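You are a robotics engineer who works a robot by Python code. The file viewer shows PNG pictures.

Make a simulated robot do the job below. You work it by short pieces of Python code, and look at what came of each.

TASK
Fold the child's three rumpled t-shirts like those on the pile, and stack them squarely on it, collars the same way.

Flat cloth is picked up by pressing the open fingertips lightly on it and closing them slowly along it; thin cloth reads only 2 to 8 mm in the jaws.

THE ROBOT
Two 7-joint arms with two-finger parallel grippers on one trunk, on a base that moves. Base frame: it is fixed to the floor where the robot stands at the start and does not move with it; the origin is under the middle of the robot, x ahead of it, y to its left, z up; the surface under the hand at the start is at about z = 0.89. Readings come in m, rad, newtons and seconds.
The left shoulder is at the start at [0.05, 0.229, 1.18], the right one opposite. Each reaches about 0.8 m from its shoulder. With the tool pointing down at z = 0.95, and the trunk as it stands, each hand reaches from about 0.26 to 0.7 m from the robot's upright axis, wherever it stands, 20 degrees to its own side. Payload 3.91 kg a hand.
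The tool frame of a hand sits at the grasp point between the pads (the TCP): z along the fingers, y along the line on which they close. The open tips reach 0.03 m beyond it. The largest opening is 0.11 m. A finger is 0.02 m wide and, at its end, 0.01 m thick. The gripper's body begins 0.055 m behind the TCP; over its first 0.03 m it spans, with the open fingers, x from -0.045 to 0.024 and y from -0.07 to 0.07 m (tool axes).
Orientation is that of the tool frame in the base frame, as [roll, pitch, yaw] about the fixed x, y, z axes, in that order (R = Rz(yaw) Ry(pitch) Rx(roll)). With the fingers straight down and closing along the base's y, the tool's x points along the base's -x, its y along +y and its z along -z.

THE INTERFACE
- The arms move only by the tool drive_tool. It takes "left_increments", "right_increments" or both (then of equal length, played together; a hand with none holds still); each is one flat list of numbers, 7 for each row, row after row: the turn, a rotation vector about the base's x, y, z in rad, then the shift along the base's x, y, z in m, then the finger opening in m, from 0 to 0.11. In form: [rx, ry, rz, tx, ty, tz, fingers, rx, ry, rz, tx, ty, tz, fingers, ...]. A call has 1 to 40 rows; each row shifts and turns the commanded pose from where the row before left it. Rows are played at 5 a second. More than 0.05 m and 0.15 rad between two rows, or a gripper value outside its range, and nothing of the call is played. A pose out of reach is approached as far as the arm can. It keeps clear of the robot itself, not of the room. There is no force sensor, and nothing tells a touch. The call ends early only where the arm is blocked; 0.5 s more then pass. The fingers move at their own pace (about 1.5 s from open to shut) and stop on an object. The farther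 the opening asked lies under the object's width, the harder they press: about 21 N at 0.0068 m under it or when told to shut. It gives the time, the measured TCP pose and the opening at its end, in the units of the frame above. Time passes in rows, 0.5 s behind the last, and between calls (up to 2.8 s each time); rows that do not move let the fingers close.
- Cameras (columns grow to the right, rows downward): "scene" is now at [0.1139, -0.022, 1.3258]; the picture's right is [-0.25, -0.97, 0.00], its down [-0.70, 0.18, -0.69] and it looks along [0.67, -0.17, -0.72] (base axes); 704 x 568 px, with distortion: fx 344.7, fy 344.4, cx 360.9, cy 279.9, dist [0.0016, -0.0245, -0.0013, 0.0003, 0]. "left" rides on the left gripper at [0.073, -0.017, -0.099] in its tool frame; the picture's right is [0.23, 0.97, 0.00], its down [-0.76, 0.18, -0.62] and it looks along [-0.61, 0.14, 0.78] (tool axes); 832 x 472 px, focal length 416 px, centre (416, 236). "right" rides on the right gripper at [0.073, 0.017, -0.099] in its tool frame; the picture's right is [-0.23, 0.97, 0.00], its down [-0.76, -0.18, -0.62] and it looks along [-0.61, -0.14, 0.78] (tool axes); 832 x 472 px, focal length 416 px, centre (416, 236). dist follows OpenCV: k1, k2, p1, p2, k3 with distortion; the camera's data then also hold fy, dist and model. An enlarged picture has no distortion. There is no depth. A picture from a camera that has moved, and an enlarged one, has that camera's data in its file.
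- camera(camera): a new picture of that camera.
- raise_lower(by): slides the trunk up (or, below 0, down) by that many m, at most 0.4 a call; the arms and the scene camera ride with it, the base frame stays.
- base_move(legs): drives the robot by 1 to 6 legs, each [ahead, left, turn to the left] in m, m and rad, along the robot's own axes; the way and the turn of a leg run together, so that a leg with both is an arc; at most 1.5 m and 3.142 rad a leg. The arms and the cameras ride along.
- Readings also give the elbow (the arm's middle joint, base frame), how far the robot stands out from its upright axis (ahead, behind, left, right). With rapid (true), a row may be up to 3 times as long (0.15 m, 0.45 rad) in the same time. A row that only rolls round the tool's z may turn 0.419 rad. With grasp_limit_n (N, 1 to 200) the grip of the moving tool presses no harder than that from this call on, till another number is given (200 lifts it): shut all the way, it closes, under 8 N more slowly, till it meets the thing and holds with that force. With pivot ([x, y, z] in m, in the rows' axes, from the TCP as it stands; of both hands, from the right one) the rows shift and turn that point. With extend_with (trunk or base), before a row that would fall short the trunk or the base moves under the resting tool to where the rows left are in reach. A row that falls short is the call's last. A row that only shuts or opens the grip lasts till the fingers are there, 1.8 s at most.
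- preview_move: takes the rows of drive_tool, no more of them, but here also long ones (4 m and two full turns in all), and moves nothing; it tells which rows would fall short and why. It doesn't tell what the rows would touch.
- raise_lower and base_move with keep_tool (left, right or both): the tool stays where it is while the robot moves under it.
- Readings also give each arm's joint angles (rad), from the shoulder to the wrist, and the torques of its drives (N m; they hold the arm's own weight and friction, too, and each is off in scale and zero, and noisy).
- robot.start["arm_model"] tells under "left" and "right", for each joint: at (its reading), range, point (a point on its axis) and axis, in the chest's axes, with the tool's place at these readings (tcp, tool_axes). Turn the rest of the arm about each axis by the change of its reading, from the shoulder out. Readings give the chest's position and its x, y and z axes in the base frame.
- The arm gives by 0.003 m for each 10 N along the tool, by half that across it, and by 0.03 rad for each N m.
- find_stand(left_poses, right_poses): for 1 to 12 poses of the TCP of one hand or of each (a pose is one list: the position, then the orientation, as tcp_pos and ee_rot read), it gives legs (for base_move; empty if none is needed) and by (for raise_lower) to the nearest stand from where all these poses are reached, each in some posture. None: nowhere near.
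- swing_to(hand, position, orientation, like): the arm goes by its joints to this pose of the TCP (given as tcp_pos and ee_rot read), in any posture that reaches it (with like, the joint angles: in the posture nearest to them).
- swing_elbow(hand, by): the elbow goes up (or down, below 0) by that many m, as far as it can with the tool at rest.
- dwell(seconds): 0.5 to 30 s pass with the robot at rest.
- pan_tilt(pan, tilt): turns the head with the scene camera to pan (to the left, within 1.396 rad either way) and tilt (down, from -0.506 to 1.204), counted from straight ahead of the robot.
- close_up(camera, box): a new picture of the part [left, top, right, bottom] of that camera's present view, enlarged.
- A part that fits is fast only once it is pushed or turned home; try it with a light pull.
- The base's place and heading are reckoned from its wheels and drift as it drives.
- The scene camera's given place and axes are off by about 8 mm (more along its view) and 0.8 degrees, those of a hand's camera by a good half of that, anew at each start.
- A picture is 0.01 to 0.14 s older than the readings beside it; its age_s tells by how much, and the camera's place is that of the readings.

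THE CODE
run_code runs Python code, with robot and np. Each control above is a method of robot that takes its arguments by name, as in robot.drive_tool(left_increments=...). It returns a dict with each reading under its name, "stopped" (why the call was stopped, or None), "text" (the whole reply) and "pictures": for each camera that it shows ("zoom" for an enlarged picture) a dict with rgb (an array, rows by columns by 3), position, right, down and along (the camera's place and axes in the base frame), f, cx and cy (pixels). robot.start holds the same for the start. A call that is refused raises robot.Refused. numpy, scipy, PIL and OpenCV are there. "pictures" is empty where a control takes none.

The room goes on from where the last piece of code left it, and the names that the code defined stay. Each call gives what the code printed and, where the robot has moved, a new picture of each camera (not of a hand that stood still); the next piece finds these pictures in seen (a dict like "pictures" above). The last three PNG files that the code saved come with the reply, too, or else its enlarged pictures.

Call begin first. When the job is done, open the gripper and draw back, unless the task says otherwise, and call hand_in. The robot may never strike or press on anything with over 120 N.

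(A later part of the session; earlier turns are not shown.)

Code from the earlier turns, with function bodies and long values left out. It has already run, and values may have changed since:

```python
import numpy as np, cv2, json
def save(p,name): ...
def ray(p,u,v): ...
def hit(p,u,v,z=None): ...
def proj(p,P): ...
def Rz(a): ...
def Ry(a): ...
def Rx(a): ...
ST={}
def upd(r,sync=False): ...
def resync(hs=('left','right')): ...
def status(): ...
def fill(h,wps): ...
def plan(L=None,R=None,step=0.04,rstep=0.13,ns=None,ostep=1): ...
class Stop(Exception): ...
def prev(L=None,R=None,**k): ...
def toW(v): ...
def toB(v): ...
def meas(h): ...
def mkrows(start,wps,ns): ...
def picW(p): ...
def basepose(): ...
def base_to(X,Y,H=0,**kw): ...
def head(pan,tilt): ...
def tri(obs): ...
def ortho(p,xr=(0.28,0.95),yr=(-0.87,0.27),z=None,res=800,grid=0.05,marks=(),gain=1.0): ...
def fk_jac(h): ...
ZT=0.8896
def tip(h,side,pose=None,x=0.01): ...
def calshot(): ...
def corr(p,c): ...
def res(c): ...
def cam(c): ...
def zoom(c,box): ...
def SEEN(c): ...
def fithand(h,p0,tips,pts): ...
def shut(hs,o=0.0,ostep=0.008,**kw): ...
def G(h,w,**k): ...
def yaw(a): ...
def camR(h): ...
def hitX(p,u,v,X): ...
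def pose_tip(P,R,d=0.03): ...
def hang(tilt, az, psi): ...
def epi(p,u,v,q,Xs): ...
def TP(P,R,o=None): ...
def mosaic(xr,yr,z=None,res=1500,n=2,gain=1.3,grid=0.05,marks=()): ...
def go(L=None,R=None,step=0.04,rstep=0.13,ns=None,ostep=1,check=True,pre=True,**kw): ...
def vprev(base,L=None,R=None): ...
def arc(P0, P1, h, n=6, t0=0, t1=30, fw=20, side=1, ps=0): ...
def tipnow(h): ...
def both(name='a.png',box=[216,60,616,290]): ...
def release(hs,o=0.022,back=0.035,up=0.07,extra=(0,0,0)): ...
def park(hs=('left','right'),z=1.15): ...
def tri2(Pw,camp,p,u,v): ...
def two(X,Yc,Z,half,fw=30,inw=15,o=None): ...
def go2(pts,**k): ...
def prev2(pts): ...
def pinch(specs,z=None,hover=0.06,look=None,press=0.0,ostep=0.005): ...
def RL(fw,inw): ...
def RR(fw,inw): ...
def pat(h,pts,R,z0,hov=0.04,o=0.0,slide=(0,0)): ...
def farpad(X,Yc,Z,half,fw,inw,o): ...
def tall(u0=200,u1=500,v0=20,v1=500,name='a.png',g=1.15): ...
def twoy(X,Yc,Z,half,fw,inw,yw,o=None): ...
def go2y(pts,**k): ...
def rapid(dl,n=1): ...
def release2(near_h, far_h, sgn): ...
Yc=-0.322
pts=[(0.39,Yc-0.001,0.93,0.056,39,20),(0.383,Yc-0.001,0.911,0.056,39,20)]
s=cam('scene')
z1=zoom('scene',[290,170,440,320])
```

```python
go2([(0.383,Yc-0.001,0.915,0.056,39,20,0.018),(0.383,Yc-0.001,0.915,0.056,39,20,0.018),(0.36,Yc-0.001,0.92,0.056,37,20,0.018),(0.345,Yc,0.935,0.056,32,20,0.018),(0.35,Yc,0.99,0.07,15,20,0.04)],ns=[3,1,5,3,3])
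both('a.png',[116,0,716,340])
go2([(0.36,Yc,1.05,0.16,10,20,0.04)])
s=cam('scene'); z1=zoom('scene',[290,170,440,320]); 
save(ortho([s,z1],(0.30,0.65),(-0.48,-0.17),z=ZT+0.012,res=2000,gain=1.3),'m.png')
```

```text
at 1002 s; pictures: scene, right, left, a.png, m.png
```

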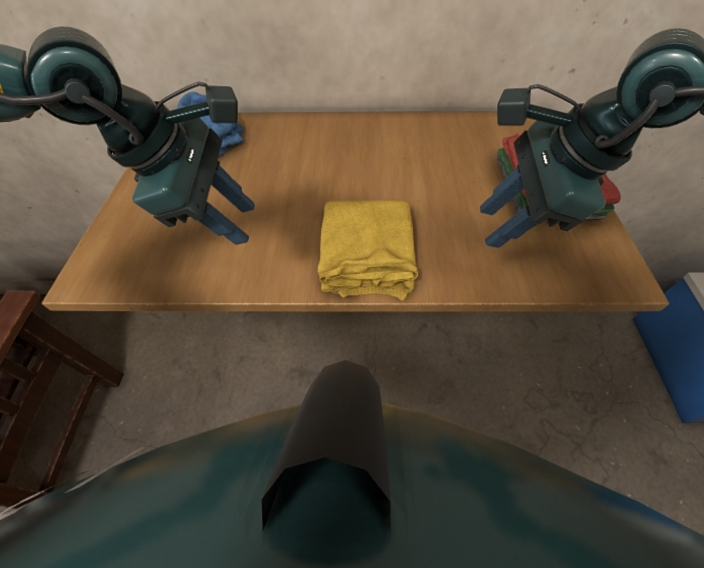

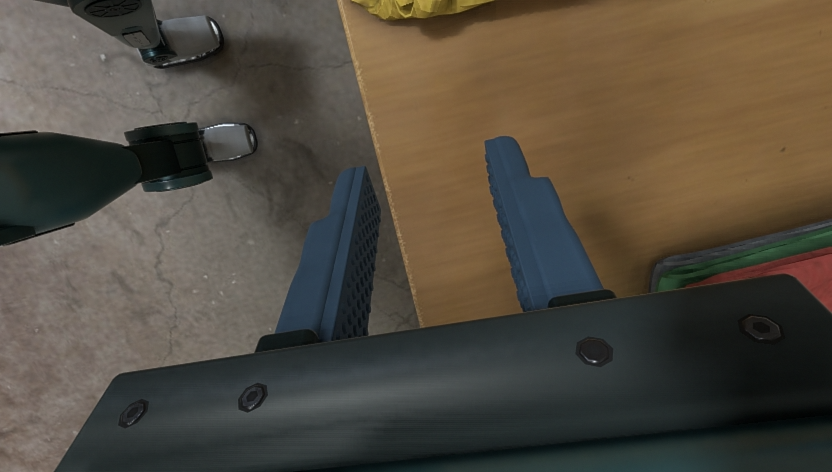

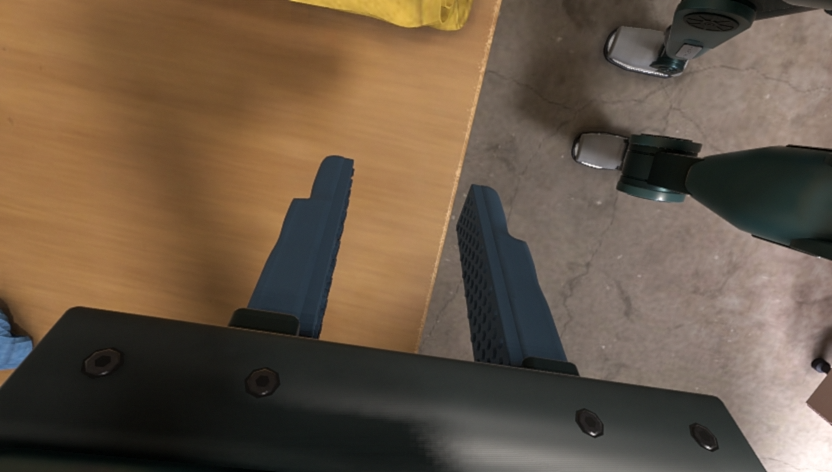

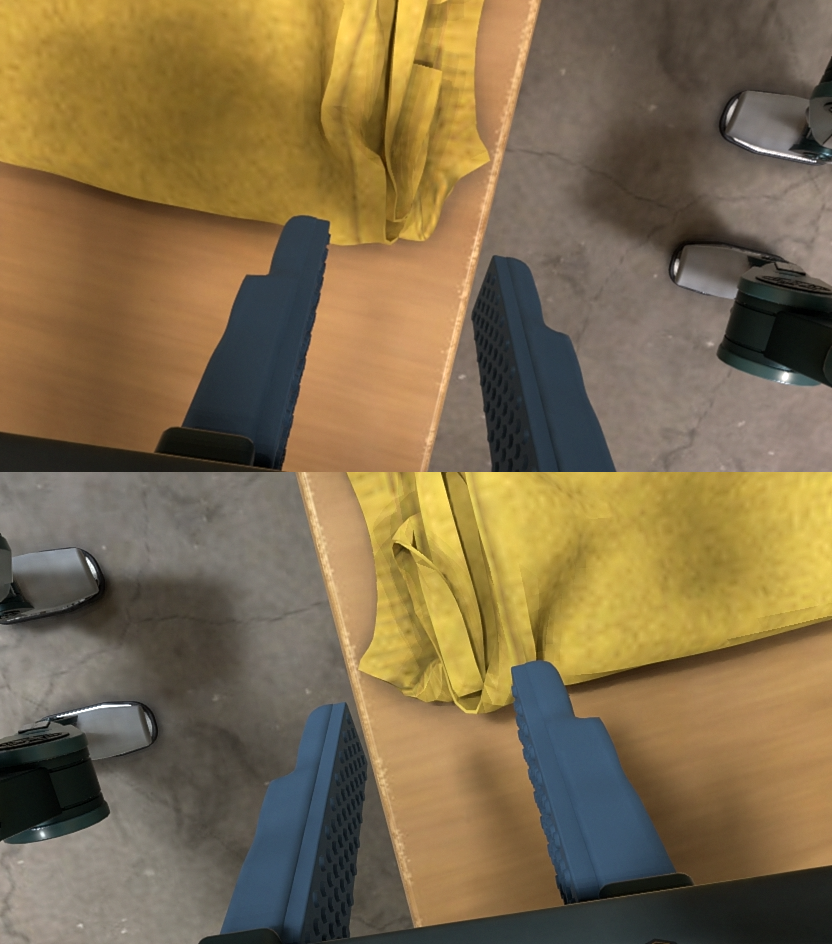

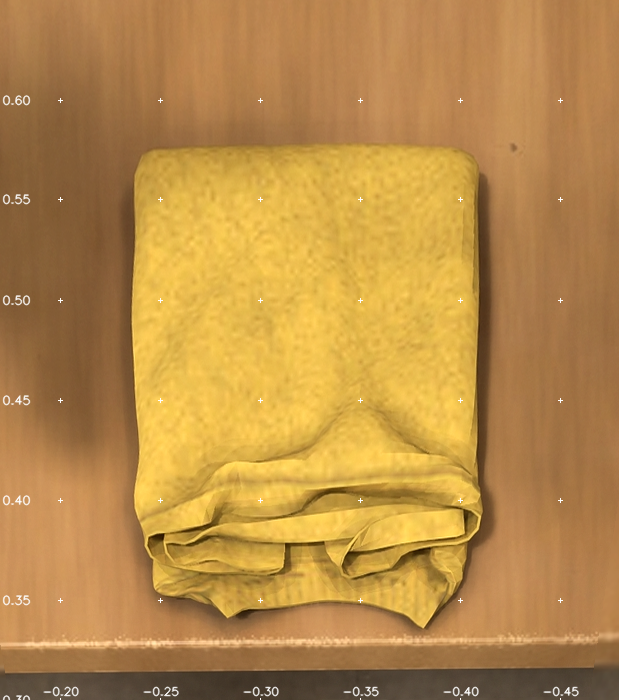

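```python
park(['right'])
G('left',[TP([0.43,Yc+0.05,1.0],yaw(0),0.05)])
def brush(h,X1,Y,R,z1,dx=0.045,o=0.05):
    G(h,[TP([X1+dx,Y,z1+0.06],R,o),TP([X1+dx,Y,z1+0.022],R),TP([X1+dx*0.3,Y,z1+0.016],R),TP([X1,Y,z1],R),TP([X1,Y,z1],R),TP([X1,Y,z1+0.06],R)],ns=[0,3,5,4,1,2])
brush('left',0.378,Yc+0.02,yaw(0),ZT+0.011)
brush('left',0.378,Yc-0.02,yaw(0),ZT+0.011)
G('left',[TP([0.40,Yc+0.15,1.03],yaw(0),0.05)]); park(['left'])
s=cam('scene'); z1=zoom('scene',[290,170,440,320]); 
save(ortho([s,z1],(0.30,0.65),(-0.48,-0.17),z=ZT+0.012,res=2000,gain=1.3),'m.png')
```

```text
at 1018 s; pictures: scene, right, left, m.png
```

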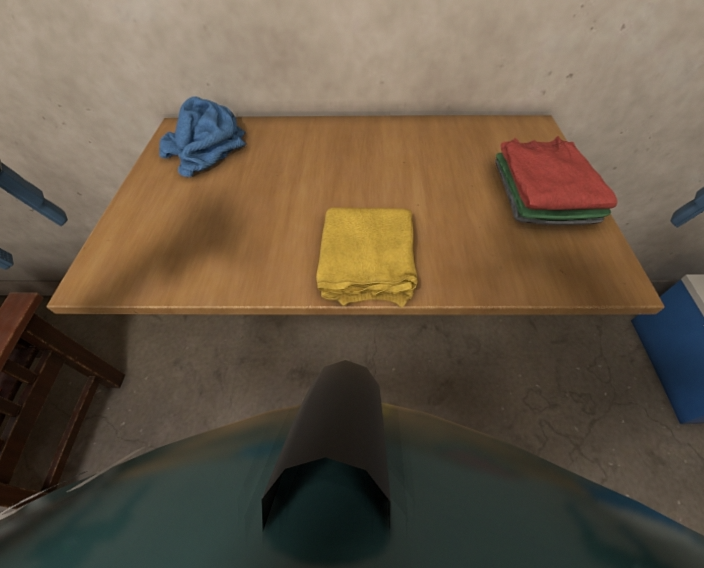

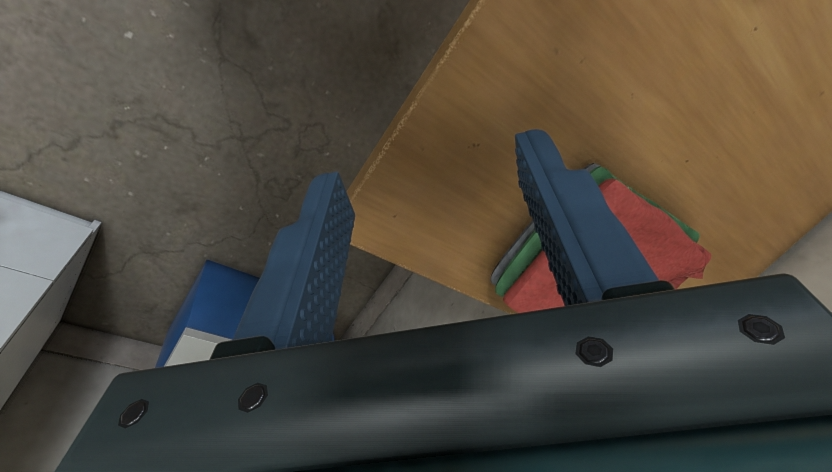

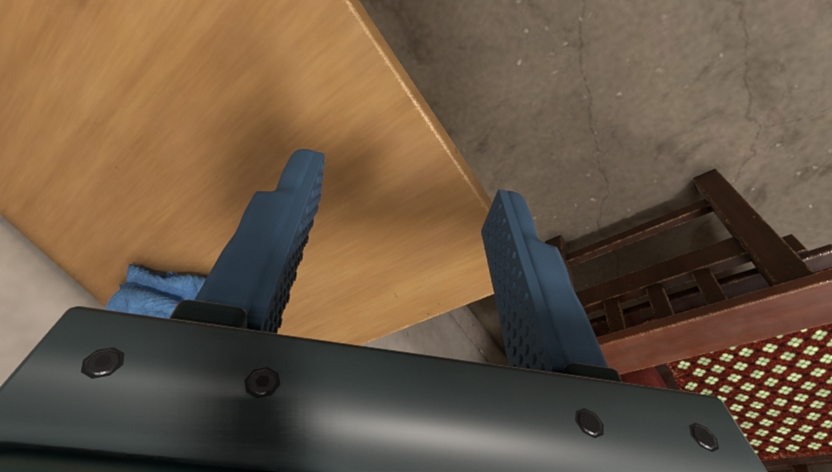

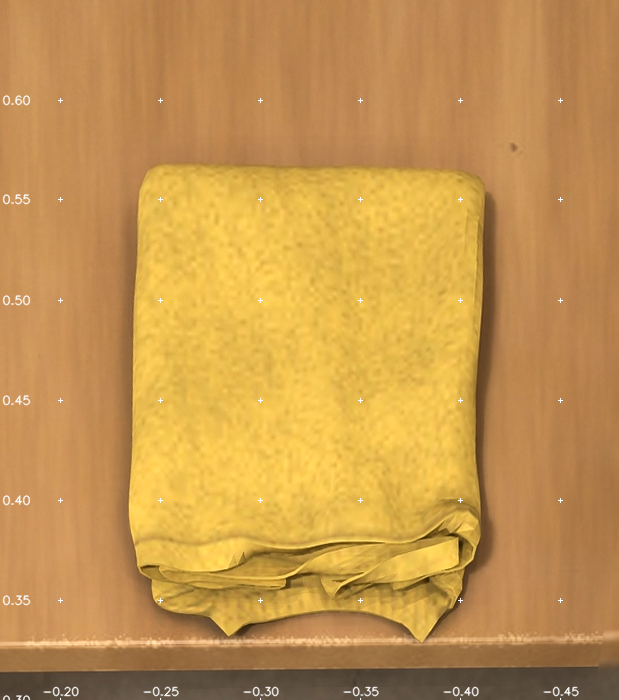

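```python
z1=zoom('scene',[310,255,425,320]); save(np.clip(z1['rgb']*1.3,0,255).astype(np.uint8),'a.png')
go2([(0.36,Yc,1.03,0.12,15,20,0.06),(0.33,Yc,0.96,0.07,30,20,0.08)])
both('b.png',[116,0,716,340])
```

```text
at 1020 s; pictures: scene, right, left, a.png, b.png
```

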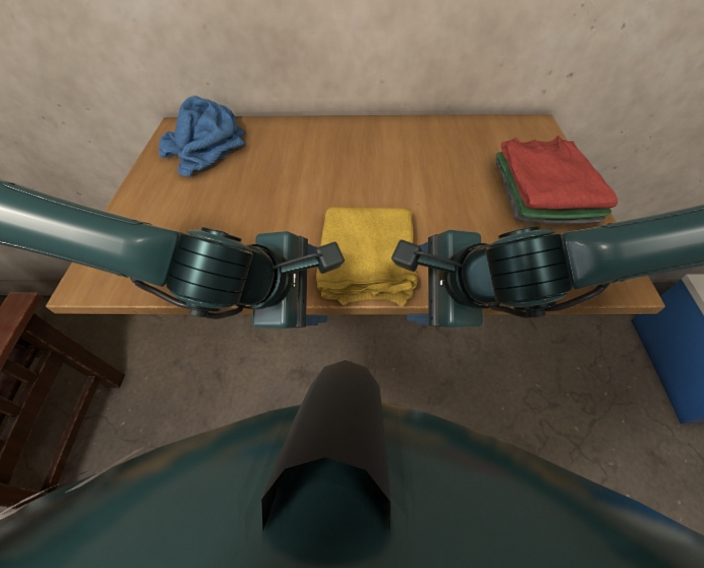

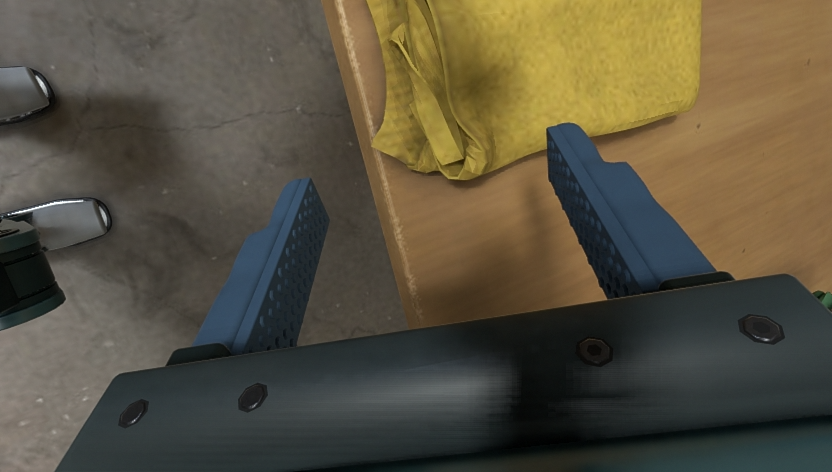

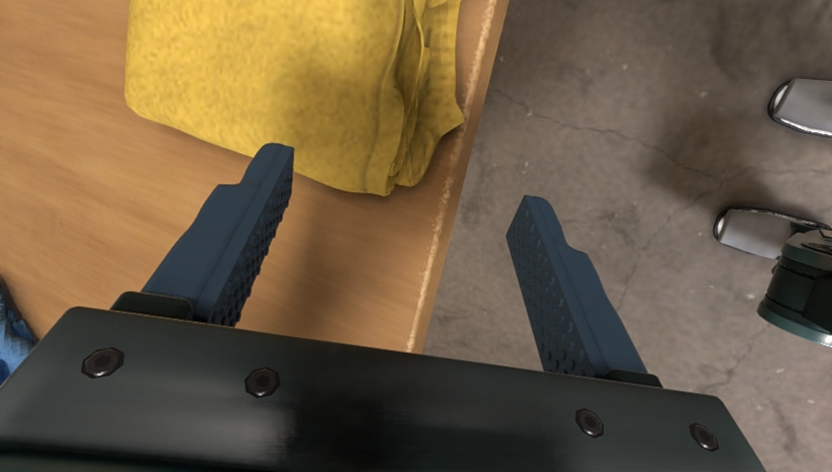

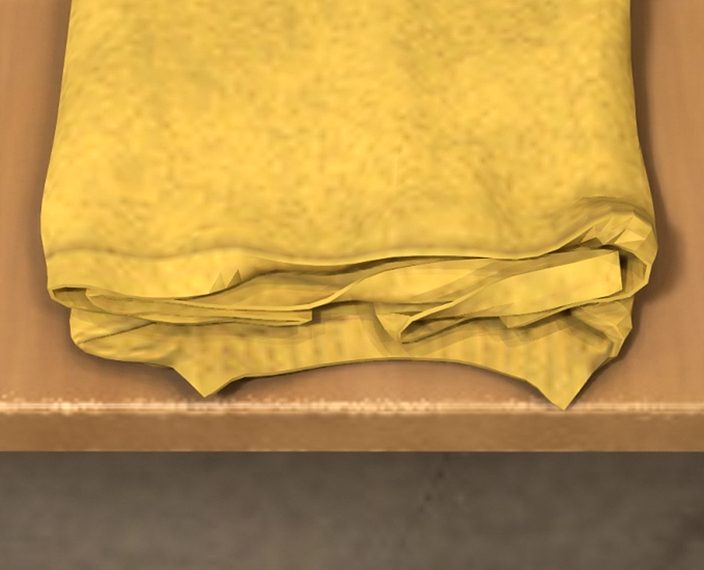

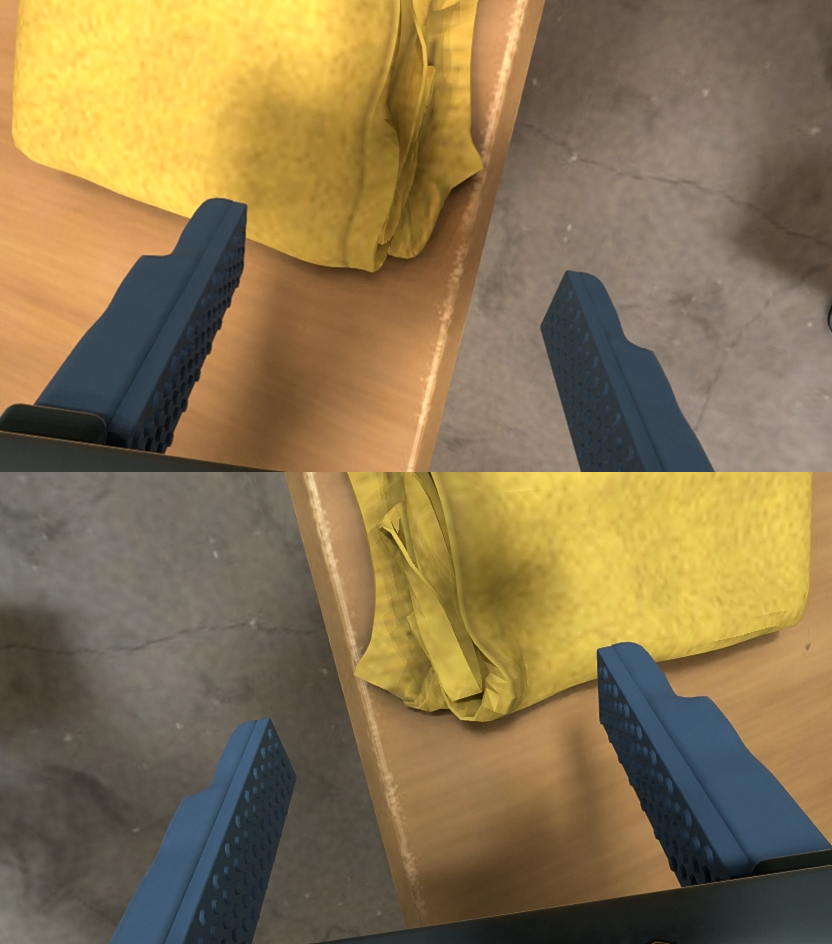

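```python
go2([(0.33,Yc,1.02,0.09,25,30,0.06)])
def vp2(base,pts):
    W=[two(*p) for p in pts]; return vprev(base,L=[w[0] for w in W],R=[w[1] for w in W])
for base in [(-0.15,Yc,0,1.24),(-0.25,Yc,0,1.24),(-0.15,Yc,0,1.1),(-0.25,Yc,0,1.1),(-0.25,Yc,0,1.0),(-0.33,Yc,0,1.1)]:
    for inw in (35,50):
        t=vp2(base,[(0.30,Yc,0.98,0.065,40,inw),(0.30,Yc,0.93,0.065,60,inw),(0.32,Yc,0.89,0.065,80,inw),(0.36,Yc,0.905,0.065,80,inw)])
        print(base,inw,t[:170])
```

```text
(-0.15, -0.322, 0, 1.24) 35 every row is in reach
(-0.15, -0.322, 0, 1.24) 50 every row is in reach
(-0.25, -0.322, 0, 1.24) 35 every row is in reach
(-0.25, -0.322, 0, 1.24) 50 every row is in reach
(-0.15, -0.322, 0, 1.1) 35 every row is in reach
(-0.15, -0.322, 0, 1.1) 50 every row is in reach
(-0.25, -0.322, 0, 1.1) 35 every row is in reach
(-0.25, -0.322, 0, 1.1) 50 every row is in reach
(-0.25, -0.322, 0, 1.0) 35 every row is in reach
(-0.25, -0.322, 0, 1.0) 50 every row is in reach
(-0.33, -0.322, 0, 1.1) 35 every row is in reach
(-0.33, -0.322, 0, 1.1) 50 every row is in reach
at 1021 s; pictures: scene, right, left
```

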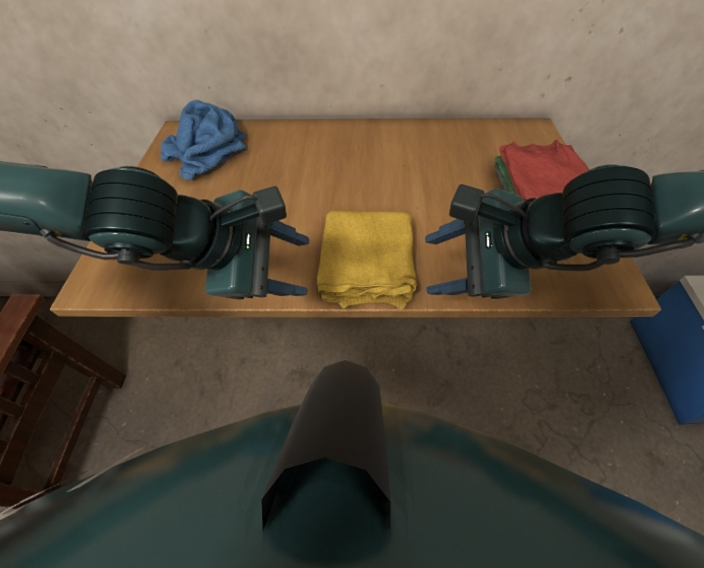

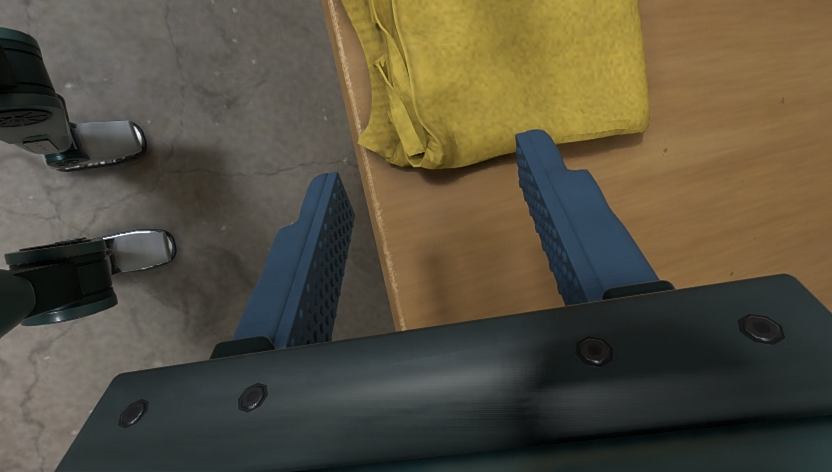

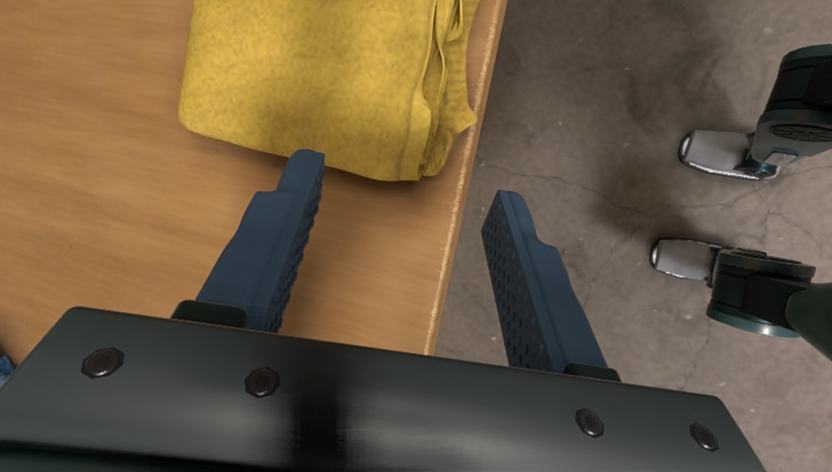

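```python
Yp=-0.694
for base in [(0.155,Yp,0,1.2),(0.155,Yp,0,1.26),(0.155,Yp,0,1.12)]:
    for inw in (35,45,55):
        res=[]
        for fw in (-20,-30,-40,-50,-60):
            t=vp2(base,[(0.53,Yp,1.15,0.06,0,inw),(0.62,Yp,1.09,0.06,fw*0.5,inw),(0.70,Yp,0.975,0.06,fw,inw),(0.75,Yp,1.0,0.07,fw,inw)])
            res.append('ok' if 'every row' in t else t[t.find('row '):][:60])
        print(base,inw,res)
for inw in (35,45):
  for base in [(-0.15,Yc,0,1.24),(-0.2,Yc,0,1.2)]:
    print(vp2(base,[(0.30,Yc,0.93,0.065,60,inw),(0.32,Yc,0.89,0.065,85,inw),(0.36,Yc,0.905,0.065,85,inw),(0.40,Yc,0.98,0.06,60,inw),(0.47,Yc,1.06,0.06,30,inw),(0.50,Yc,1.12,0.06,5,inw)])[:200])
```

```text
(0.155, -0.694, 0, 1.2) 35 ['ok', 'row 5 (row 5: the arm is stretched; short by 0.028 m and 0.0', 'row 4, 5 (row 4: the arm is stretched; short by 0.004 m and ', 'row 5, 6 (row 5: joint 6 at its end (1 is at the shoulder); ', 'row 6, 7 (row 6: joint 6 at its end (1 is at the shoulder); ']
(0.155, -0.694, 0, 1.2) 45 ['ok', 'row 5 (row 5: the arm is stretched; short by 0.015 m and 0.0', 'row 5 (row 5: the arm is stretched; short by 0.044 m and 0.0', 'row 4, 5 (row 4: the arm is stretched; short by 0.012 m and ', 'row 6, 7 (row 6: the arm is stretched; short by 0.031 m and ']
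(0.155, -0.694, 0, 1.2) 55 ['ok', 'row 5 (row 5: the arm is stretched; short by 0.004 m and 0.0', 'row 5 (row 5: the arm is stretched; short by 0.026 m and 0.0', 'row 5 (row 5: the arm is stretched; short by 0.049 m and 0.0', 'row 6, 7 (row 6: the arm is stretched; short by 0.011 m and ']
(0.155, -0.694, 0, 1.26) 35 ['ok', 'row 4 (row 4: the arm is stretched; short by 0.04 m and 0.0 ', 'row 3, 4 (row 3: the arm is stretched; short by 0.018 m and ', 'row 4, 5 (row 4: the arm is stretched; short by 0.038 m and ', 'row 5, 6 (row 5: the arm is stretched; short by 0.058 m and ']
(0.155, -0.694, 0, 1.26) 45 ['ok', 'row 5 (row 5: joint 4 at its end (1 is at the shoulder); sho', 'row 4, 5 (row 4: the arm is stretched; short by 0.005 m and ', 'row 4, 5 (row 4: the arm is stretched; short by 0.025 m and ', 'row 6, 7 (row 6: the arm is stretched; short by 0.043 m and ']
(0.155, -0.694, 0, 1.26) 55 ['ok', 'row 5 (row 5: joint 4 at its end (1 is at the shoulder); sho', 'row 5 (row 5: the arm is stretched; short by 0.045 m and 0.0', 'row 4, 5 (row 4: the arm is stretched; short by 0.011 m and ', 'row 6, 7 (row 6: the arm is stretched; short by 0.027 m and ']
(0.155, -0.694, 0, 1.12) 35 ['ok', 'row 5 (row 5: the arm is stretched; short by 0.026 m and 0.0', 'row 5 (row 5: joint 6 at its end (1 is at the shoulder); sho', 'row 5, 6 (row 5: joint 6 at its end (1 is at the shoulder); ', 'row 6, 7 (row 6: joint 6 at its end (1 is at the shoulder); ']
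(0.155, -0.694, 0, 1.12) 45 ['ok', 'row 5 (row 5: the arm is stretched; short by 0.01 m and 0.0 ', 'row 5 (row 5: the arm is stretched; short by 0.035 m and 0.0', 'row 4, 5 (row 4: the arm is stretched; short by 0.003 m and ', 'row 6, 7 (row 6: joint 6 at its end (1 is at the shoulder); ']
(0.155, -0.694, 0, 1.12) 55 ['ok', 'ok', 'row 5 (row 5: the arm is stretched; short by 0.015 m and 0.0', 'row 5 (row 5: the arm is stretched; short by 0.033 m and 0.0', 'row 7 (row 7: joint 6 at its end (1 is at the shoulder); sho']
every row is in reach
left hand would fall short: row 8 (row 8: the arm is stretched; short by 0.02 m and 0.122 rad; no clear posture reaches the last pose from here; it does with the base 0.1 m ahead and 0.0 to the left; 
every row is in reach
left hand would fall short: row 8 (row 8: the arm is stretched; short by 0.019 m and 0.105 rad; no clear posture reaches the last pose from here; it does with the base 0.1 m ahead and 0.0 to the left;
at 1021 s; pictures: scene
```

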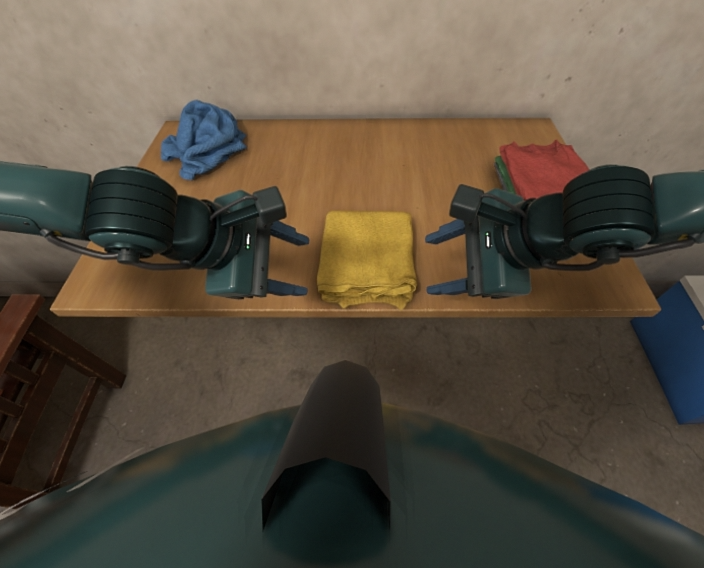

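```python
Yc=-0.323
pts=[(0.47,Yc,0.97,0.056,0,20,0.11),(0.47,Yc,0.925,0.056,0,20,0.11),(0.47,Yc,ZT+0.0135,0.056,0,20,0.11)]
print(prev2(pts))
go2(pts,step=[0.04,0.02,0.005]); status()
go2([(0.435,Yc,ZT+0.0135,0.056,0,20,0.11)],step=0.004)
go2([(0.435,Yc,0.96,0.056,0,20,0.11),(0.40,Yc,1.03,0.16,10,25,0.06)],step=[0.015,0.04])
s=cam('scene'); z1=zoom('scene',[290,190,440,340]); 
save(ortho([s,z1],(0.27,0.60),(-0.48,-0.17),z=ZT+0.004,res=2000,gain=1.3),'m.png')
```

```text
every row is in reach
left p [ 0.4677 -0.2599  0.9319] err [-0.0023 -0.0031  0.0006] rerr 0.004 open 0.1096 q [ 1.5   0.3  -2.    1.12 -1.12  0.91 -0.94] elb [ 0.26 -0.04  1.24]
right p [ 0.4697 -0.3894  0.9324] err [-0.0003 -0.0002  0.0011] rerr 0.003 open 0.1099 q [ 1.47  0.35 -1.94  1.12 -1.18  0.94 -0.95] elb [ 0.2  -0.66  1.22]
t 1024.1 base [-0.1198, -0.3106, -0.097] chest [-0.1193, -0.3086, 1.2624]
at 1028 s; pictures: scene, right, left, m.png
```

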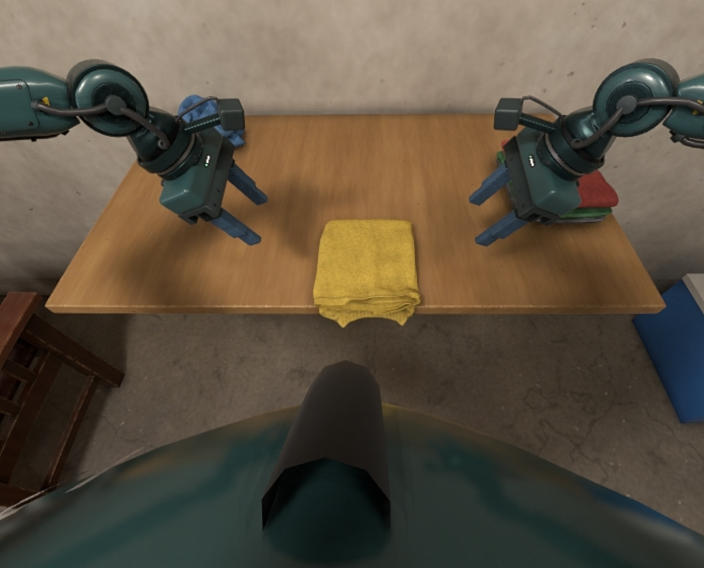

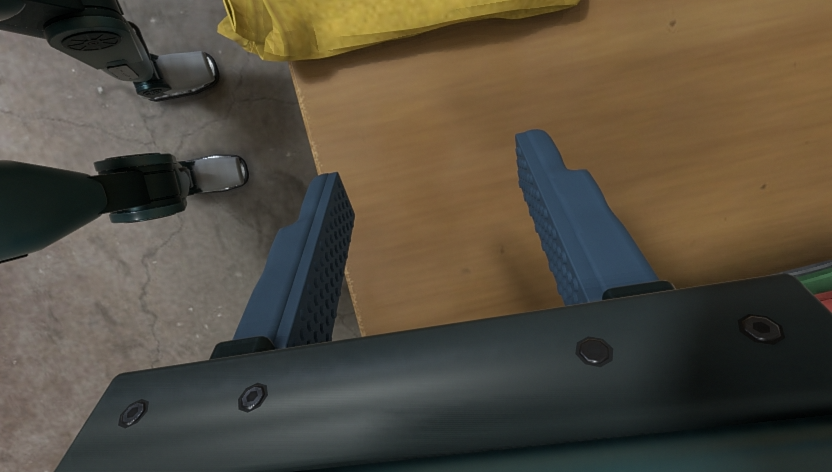

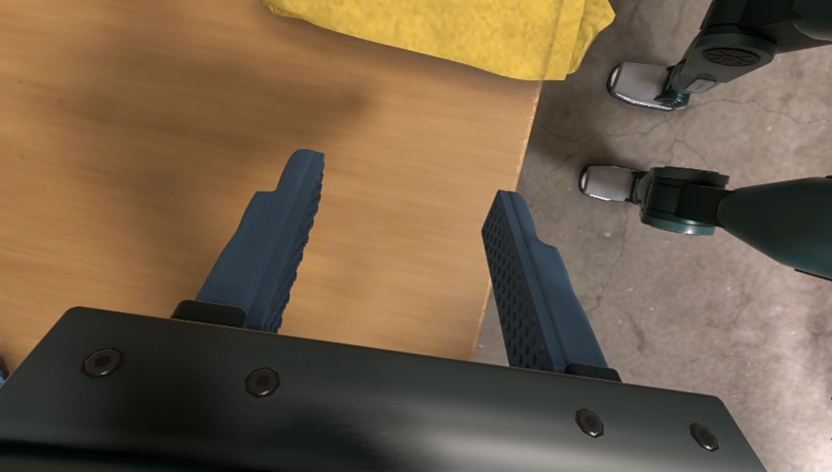

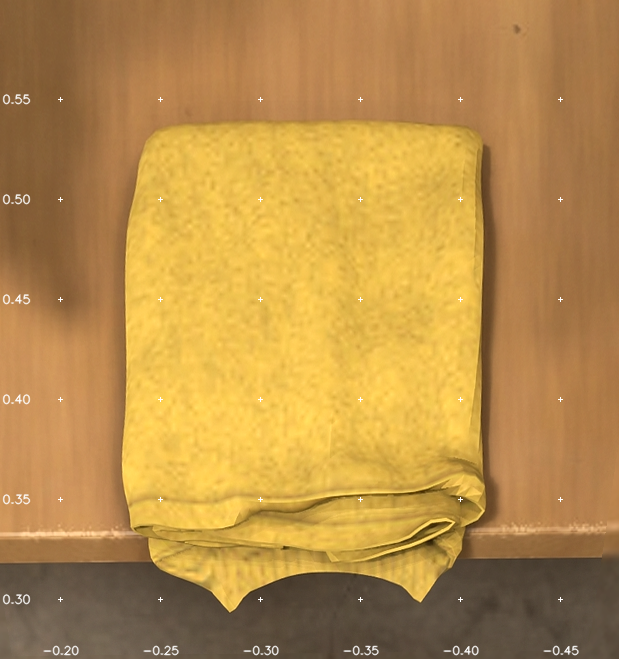

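```python
def lowpad(X,Yc,Z,half,fw,inw,o):
    a=np.radians(fw); return (X+np.cos(a)*o/2,Yc,Z+np.sin(a)*o/2,half,fw,inw,o)
base_to(-0.15,Yc,0)
upd(robot.raise_lower(by=1.22-ST['chest position'][2]),True)
pts=[(0.28,Yc,1.0,0.10,40,42,0.09),(0.27,Yc,0.95,0.09,65,42,0.09),lowpad(0.27,Yc,ZT-0.03,0.085,75,42,0.09),lowpad(0.30,Yc,ZT-0.03,0.075,75,42,0.09)]
print(prev2(pts+[lowpad(0.357,Yc,ZT+0.0135,0.056,75,42,0.05)]))
go2(pts,step=[0.04,0.03,0.02,0.01]); status()
both('a.png',[116,0,716,340])
```

```text
base [-0.1469 -0.3223  0.2023] None
every row is in reach
left p [ 0.2894 -0.2281  0.9105] err [-0.0008 -0.0002  0.0017] rerr 0.003 open 0.0904 q [ 0.07  0.71 -0.7   1.96 -2.72  0.15 -1.24] elb [-0.06  0.1   0.98]
right p [ 0.2893 -0.4179  0.9095] err [-0.0008  0.0002  0.0007] rerr 0.001 open 0.09 q [ 0.06  0.72 -0.69  1.97 -2.72  0.14 -1.23] elb [-0.14 -0.74  0.98]
t 1034.9 base [-0.1789, -0.3059, -0.097] chest [-0.1793, -0.3047, 1.2203]
at 1035 s; pictures: scene, right, left, a.png
```

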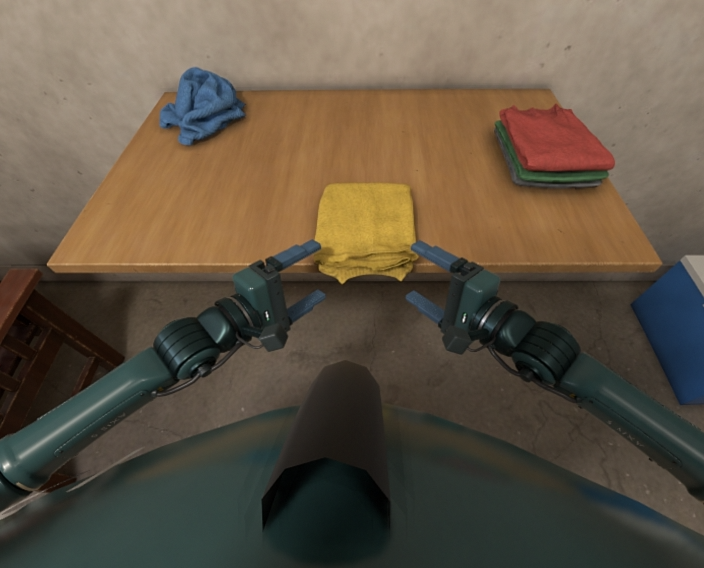

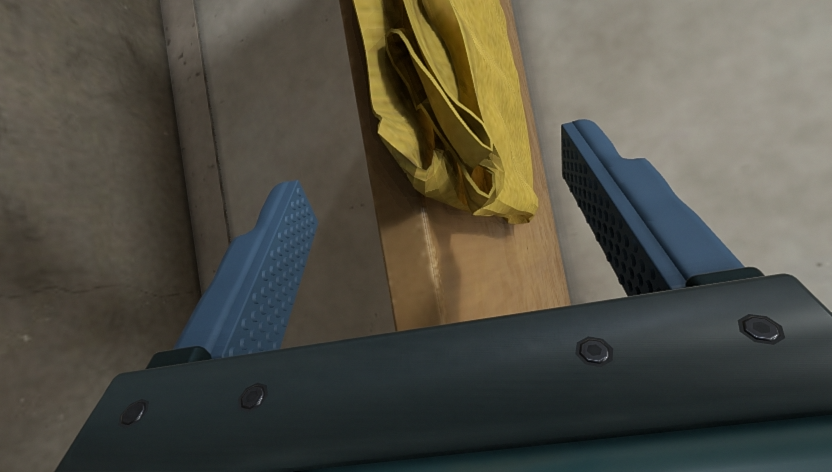

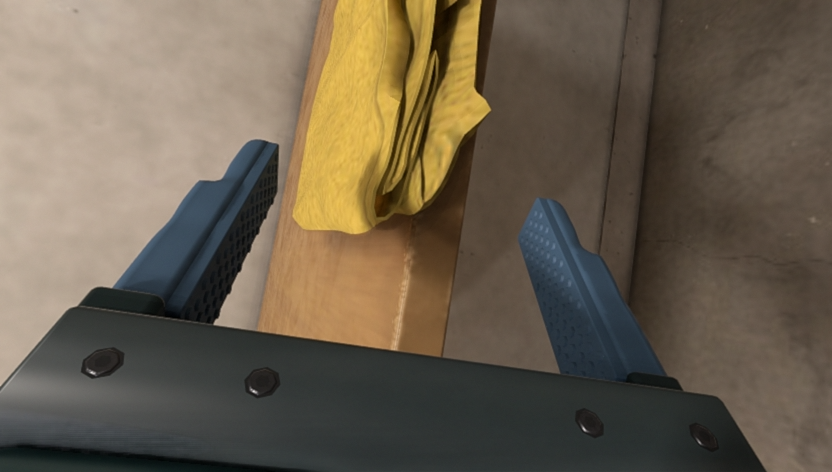

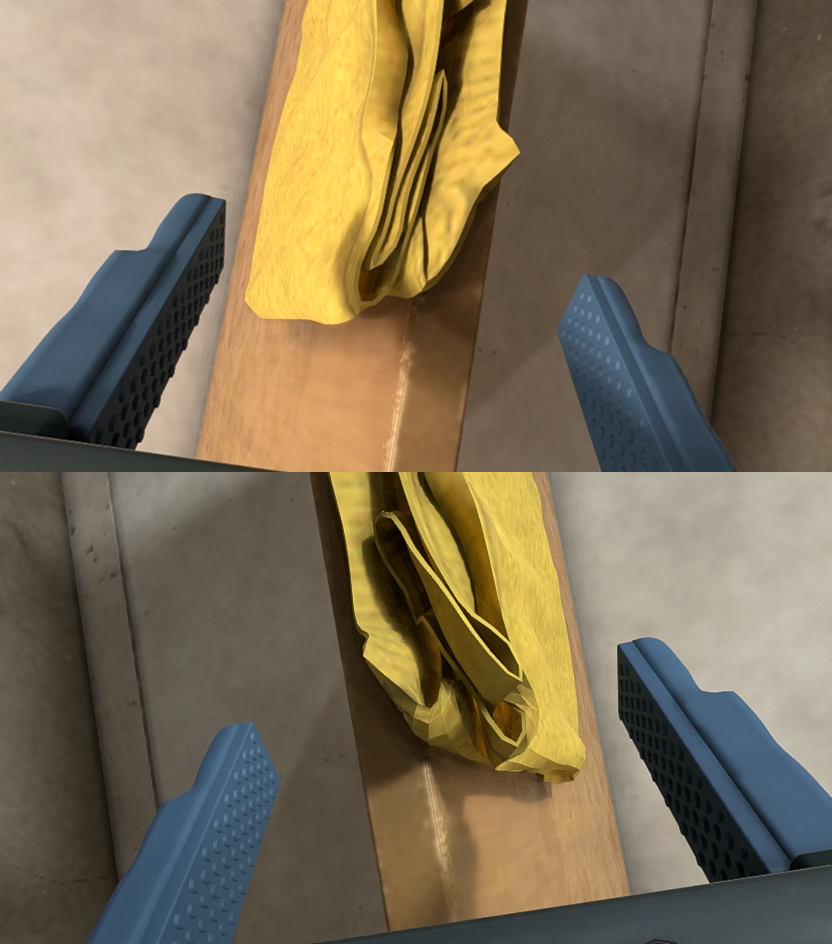

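```python
go2([lowpad(0.321,Yc,ZT-0.028,0.064,75,42,0.09)],step=0.006)
go2([lowpad(0.321,Yc,ZT+0.014,0.064,75,42,0.07)],step=0.006)
both('a.png',[116,0,716,340])
go2([lowpad(0.357,Yc,ZT+0.0145,0.056,75,42,0.06)],step=0.004)
both('b.png',[116,0,716,340]); status()
```

```text
left p [ 0.343  -0.2476  0.9385] err [-0.0002 -0.0007 -0.0003] rerr 0.006 open 0.0596 q [ 0.22  0.59 -0.68  1.88 -2.44  0.28 -1.49] elb [-0.02  0.07  0.96]
right p [ 0.3436 -0.3987  0.9385] err [ 0.0003  0.0003 -0.0003] rerr 0.001 open 0.0597 q [ 0.22  0.62 -0.68  1.89 -2.47  0.27 -1.45] elb [-0.09 -0.71  0.97]
t 1040.5 base [-0.1789, -0.3059, -0.097] chest [-0.18, -0.3056, 1.2197]
at 1040 s; pictures: scene, right, left, a.png, b.png
```

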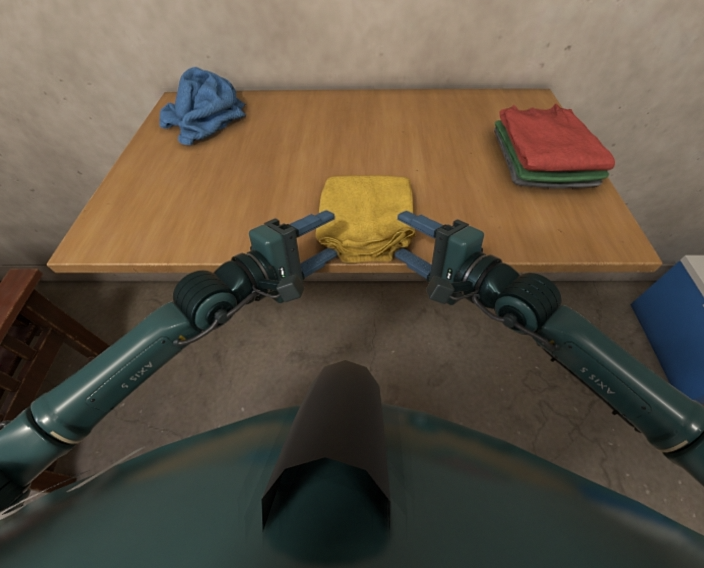

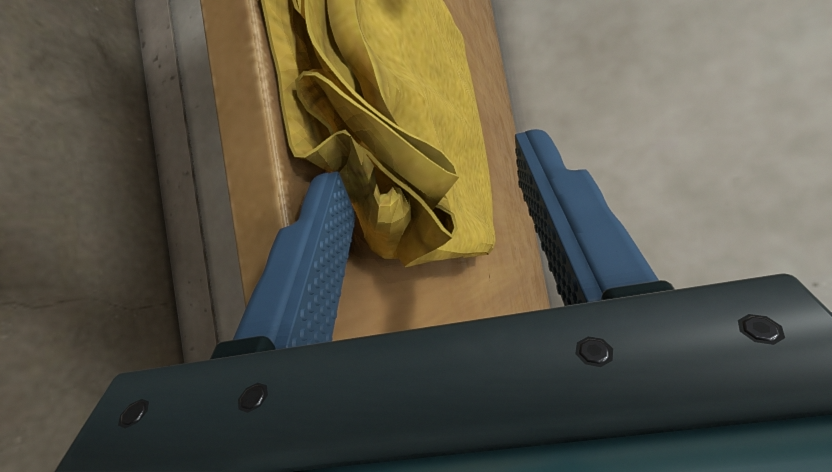

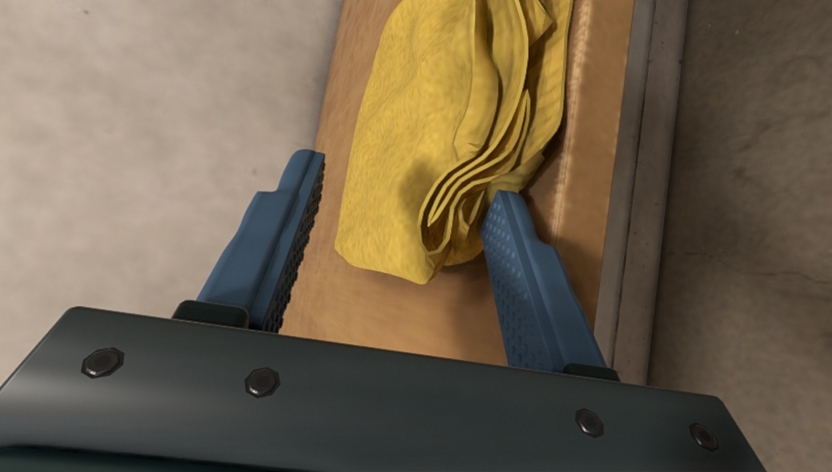

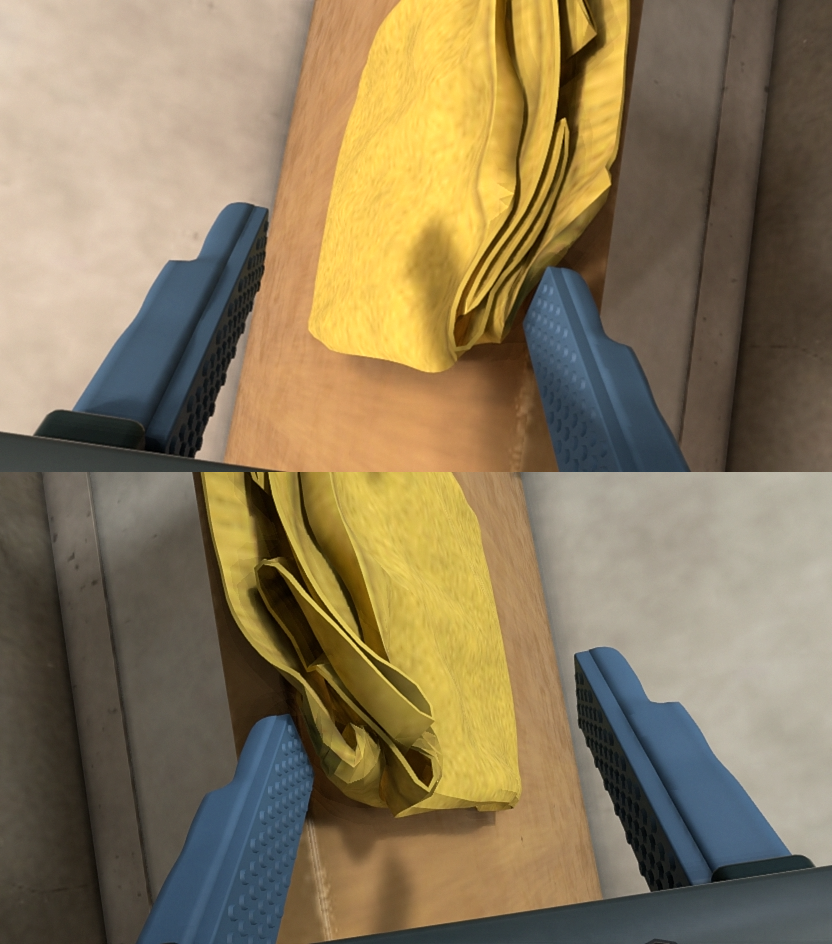

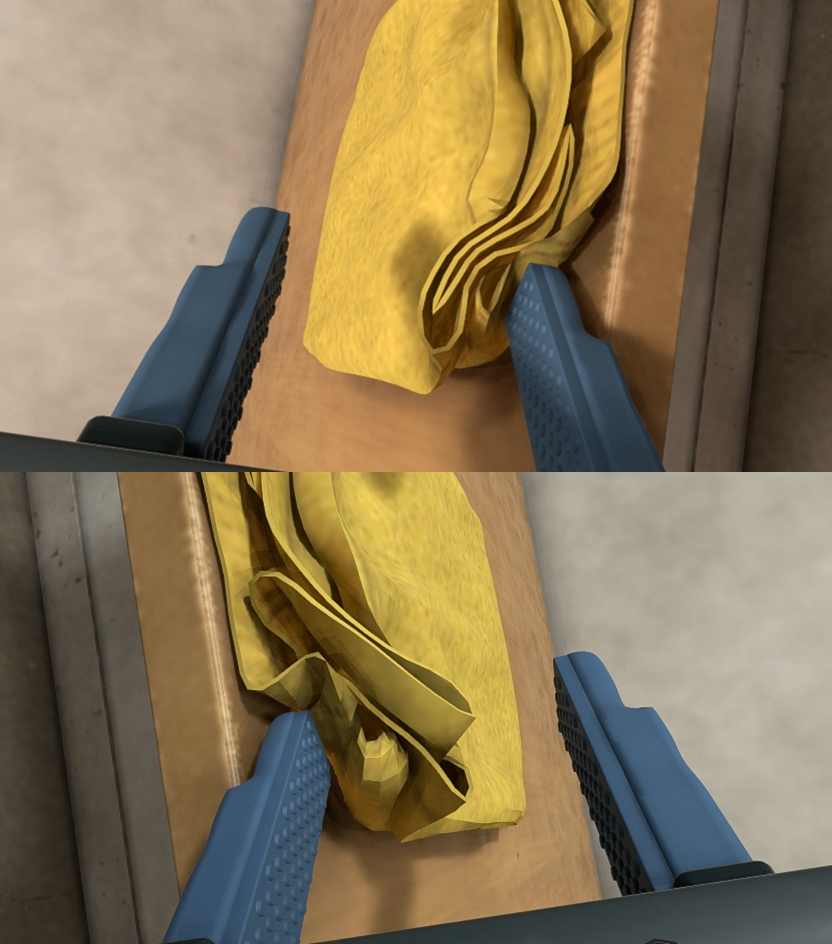

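```python
go2([lowpad(0.32,Yc,ZT+0.0145,0.07,75,42,0.07),lowpad(0.29,Yc,ZT+0.0145,0.09,70,42,0.08),(0.30,Yc,1.0,0.10,40,42,0.09),(0.38,Yc,1.03,0.14,15,25,0.11)],step=[0.008,0.015,0.03,0.04])
base_to(-0.09,Yc,0)
s=cam('scene'); z1=zoom('scene',[290,160,440,320]); 
save(ortho([s,z1],(0.27,0.60),(-0.48,-0.17),z=ZT+0.004,res=2000,gain=1.3),'m.png')
```

```text
base [-0.0852 -0.3214  0.0877] None
at 1046 s; pictures: scene, right, left, m.png
```

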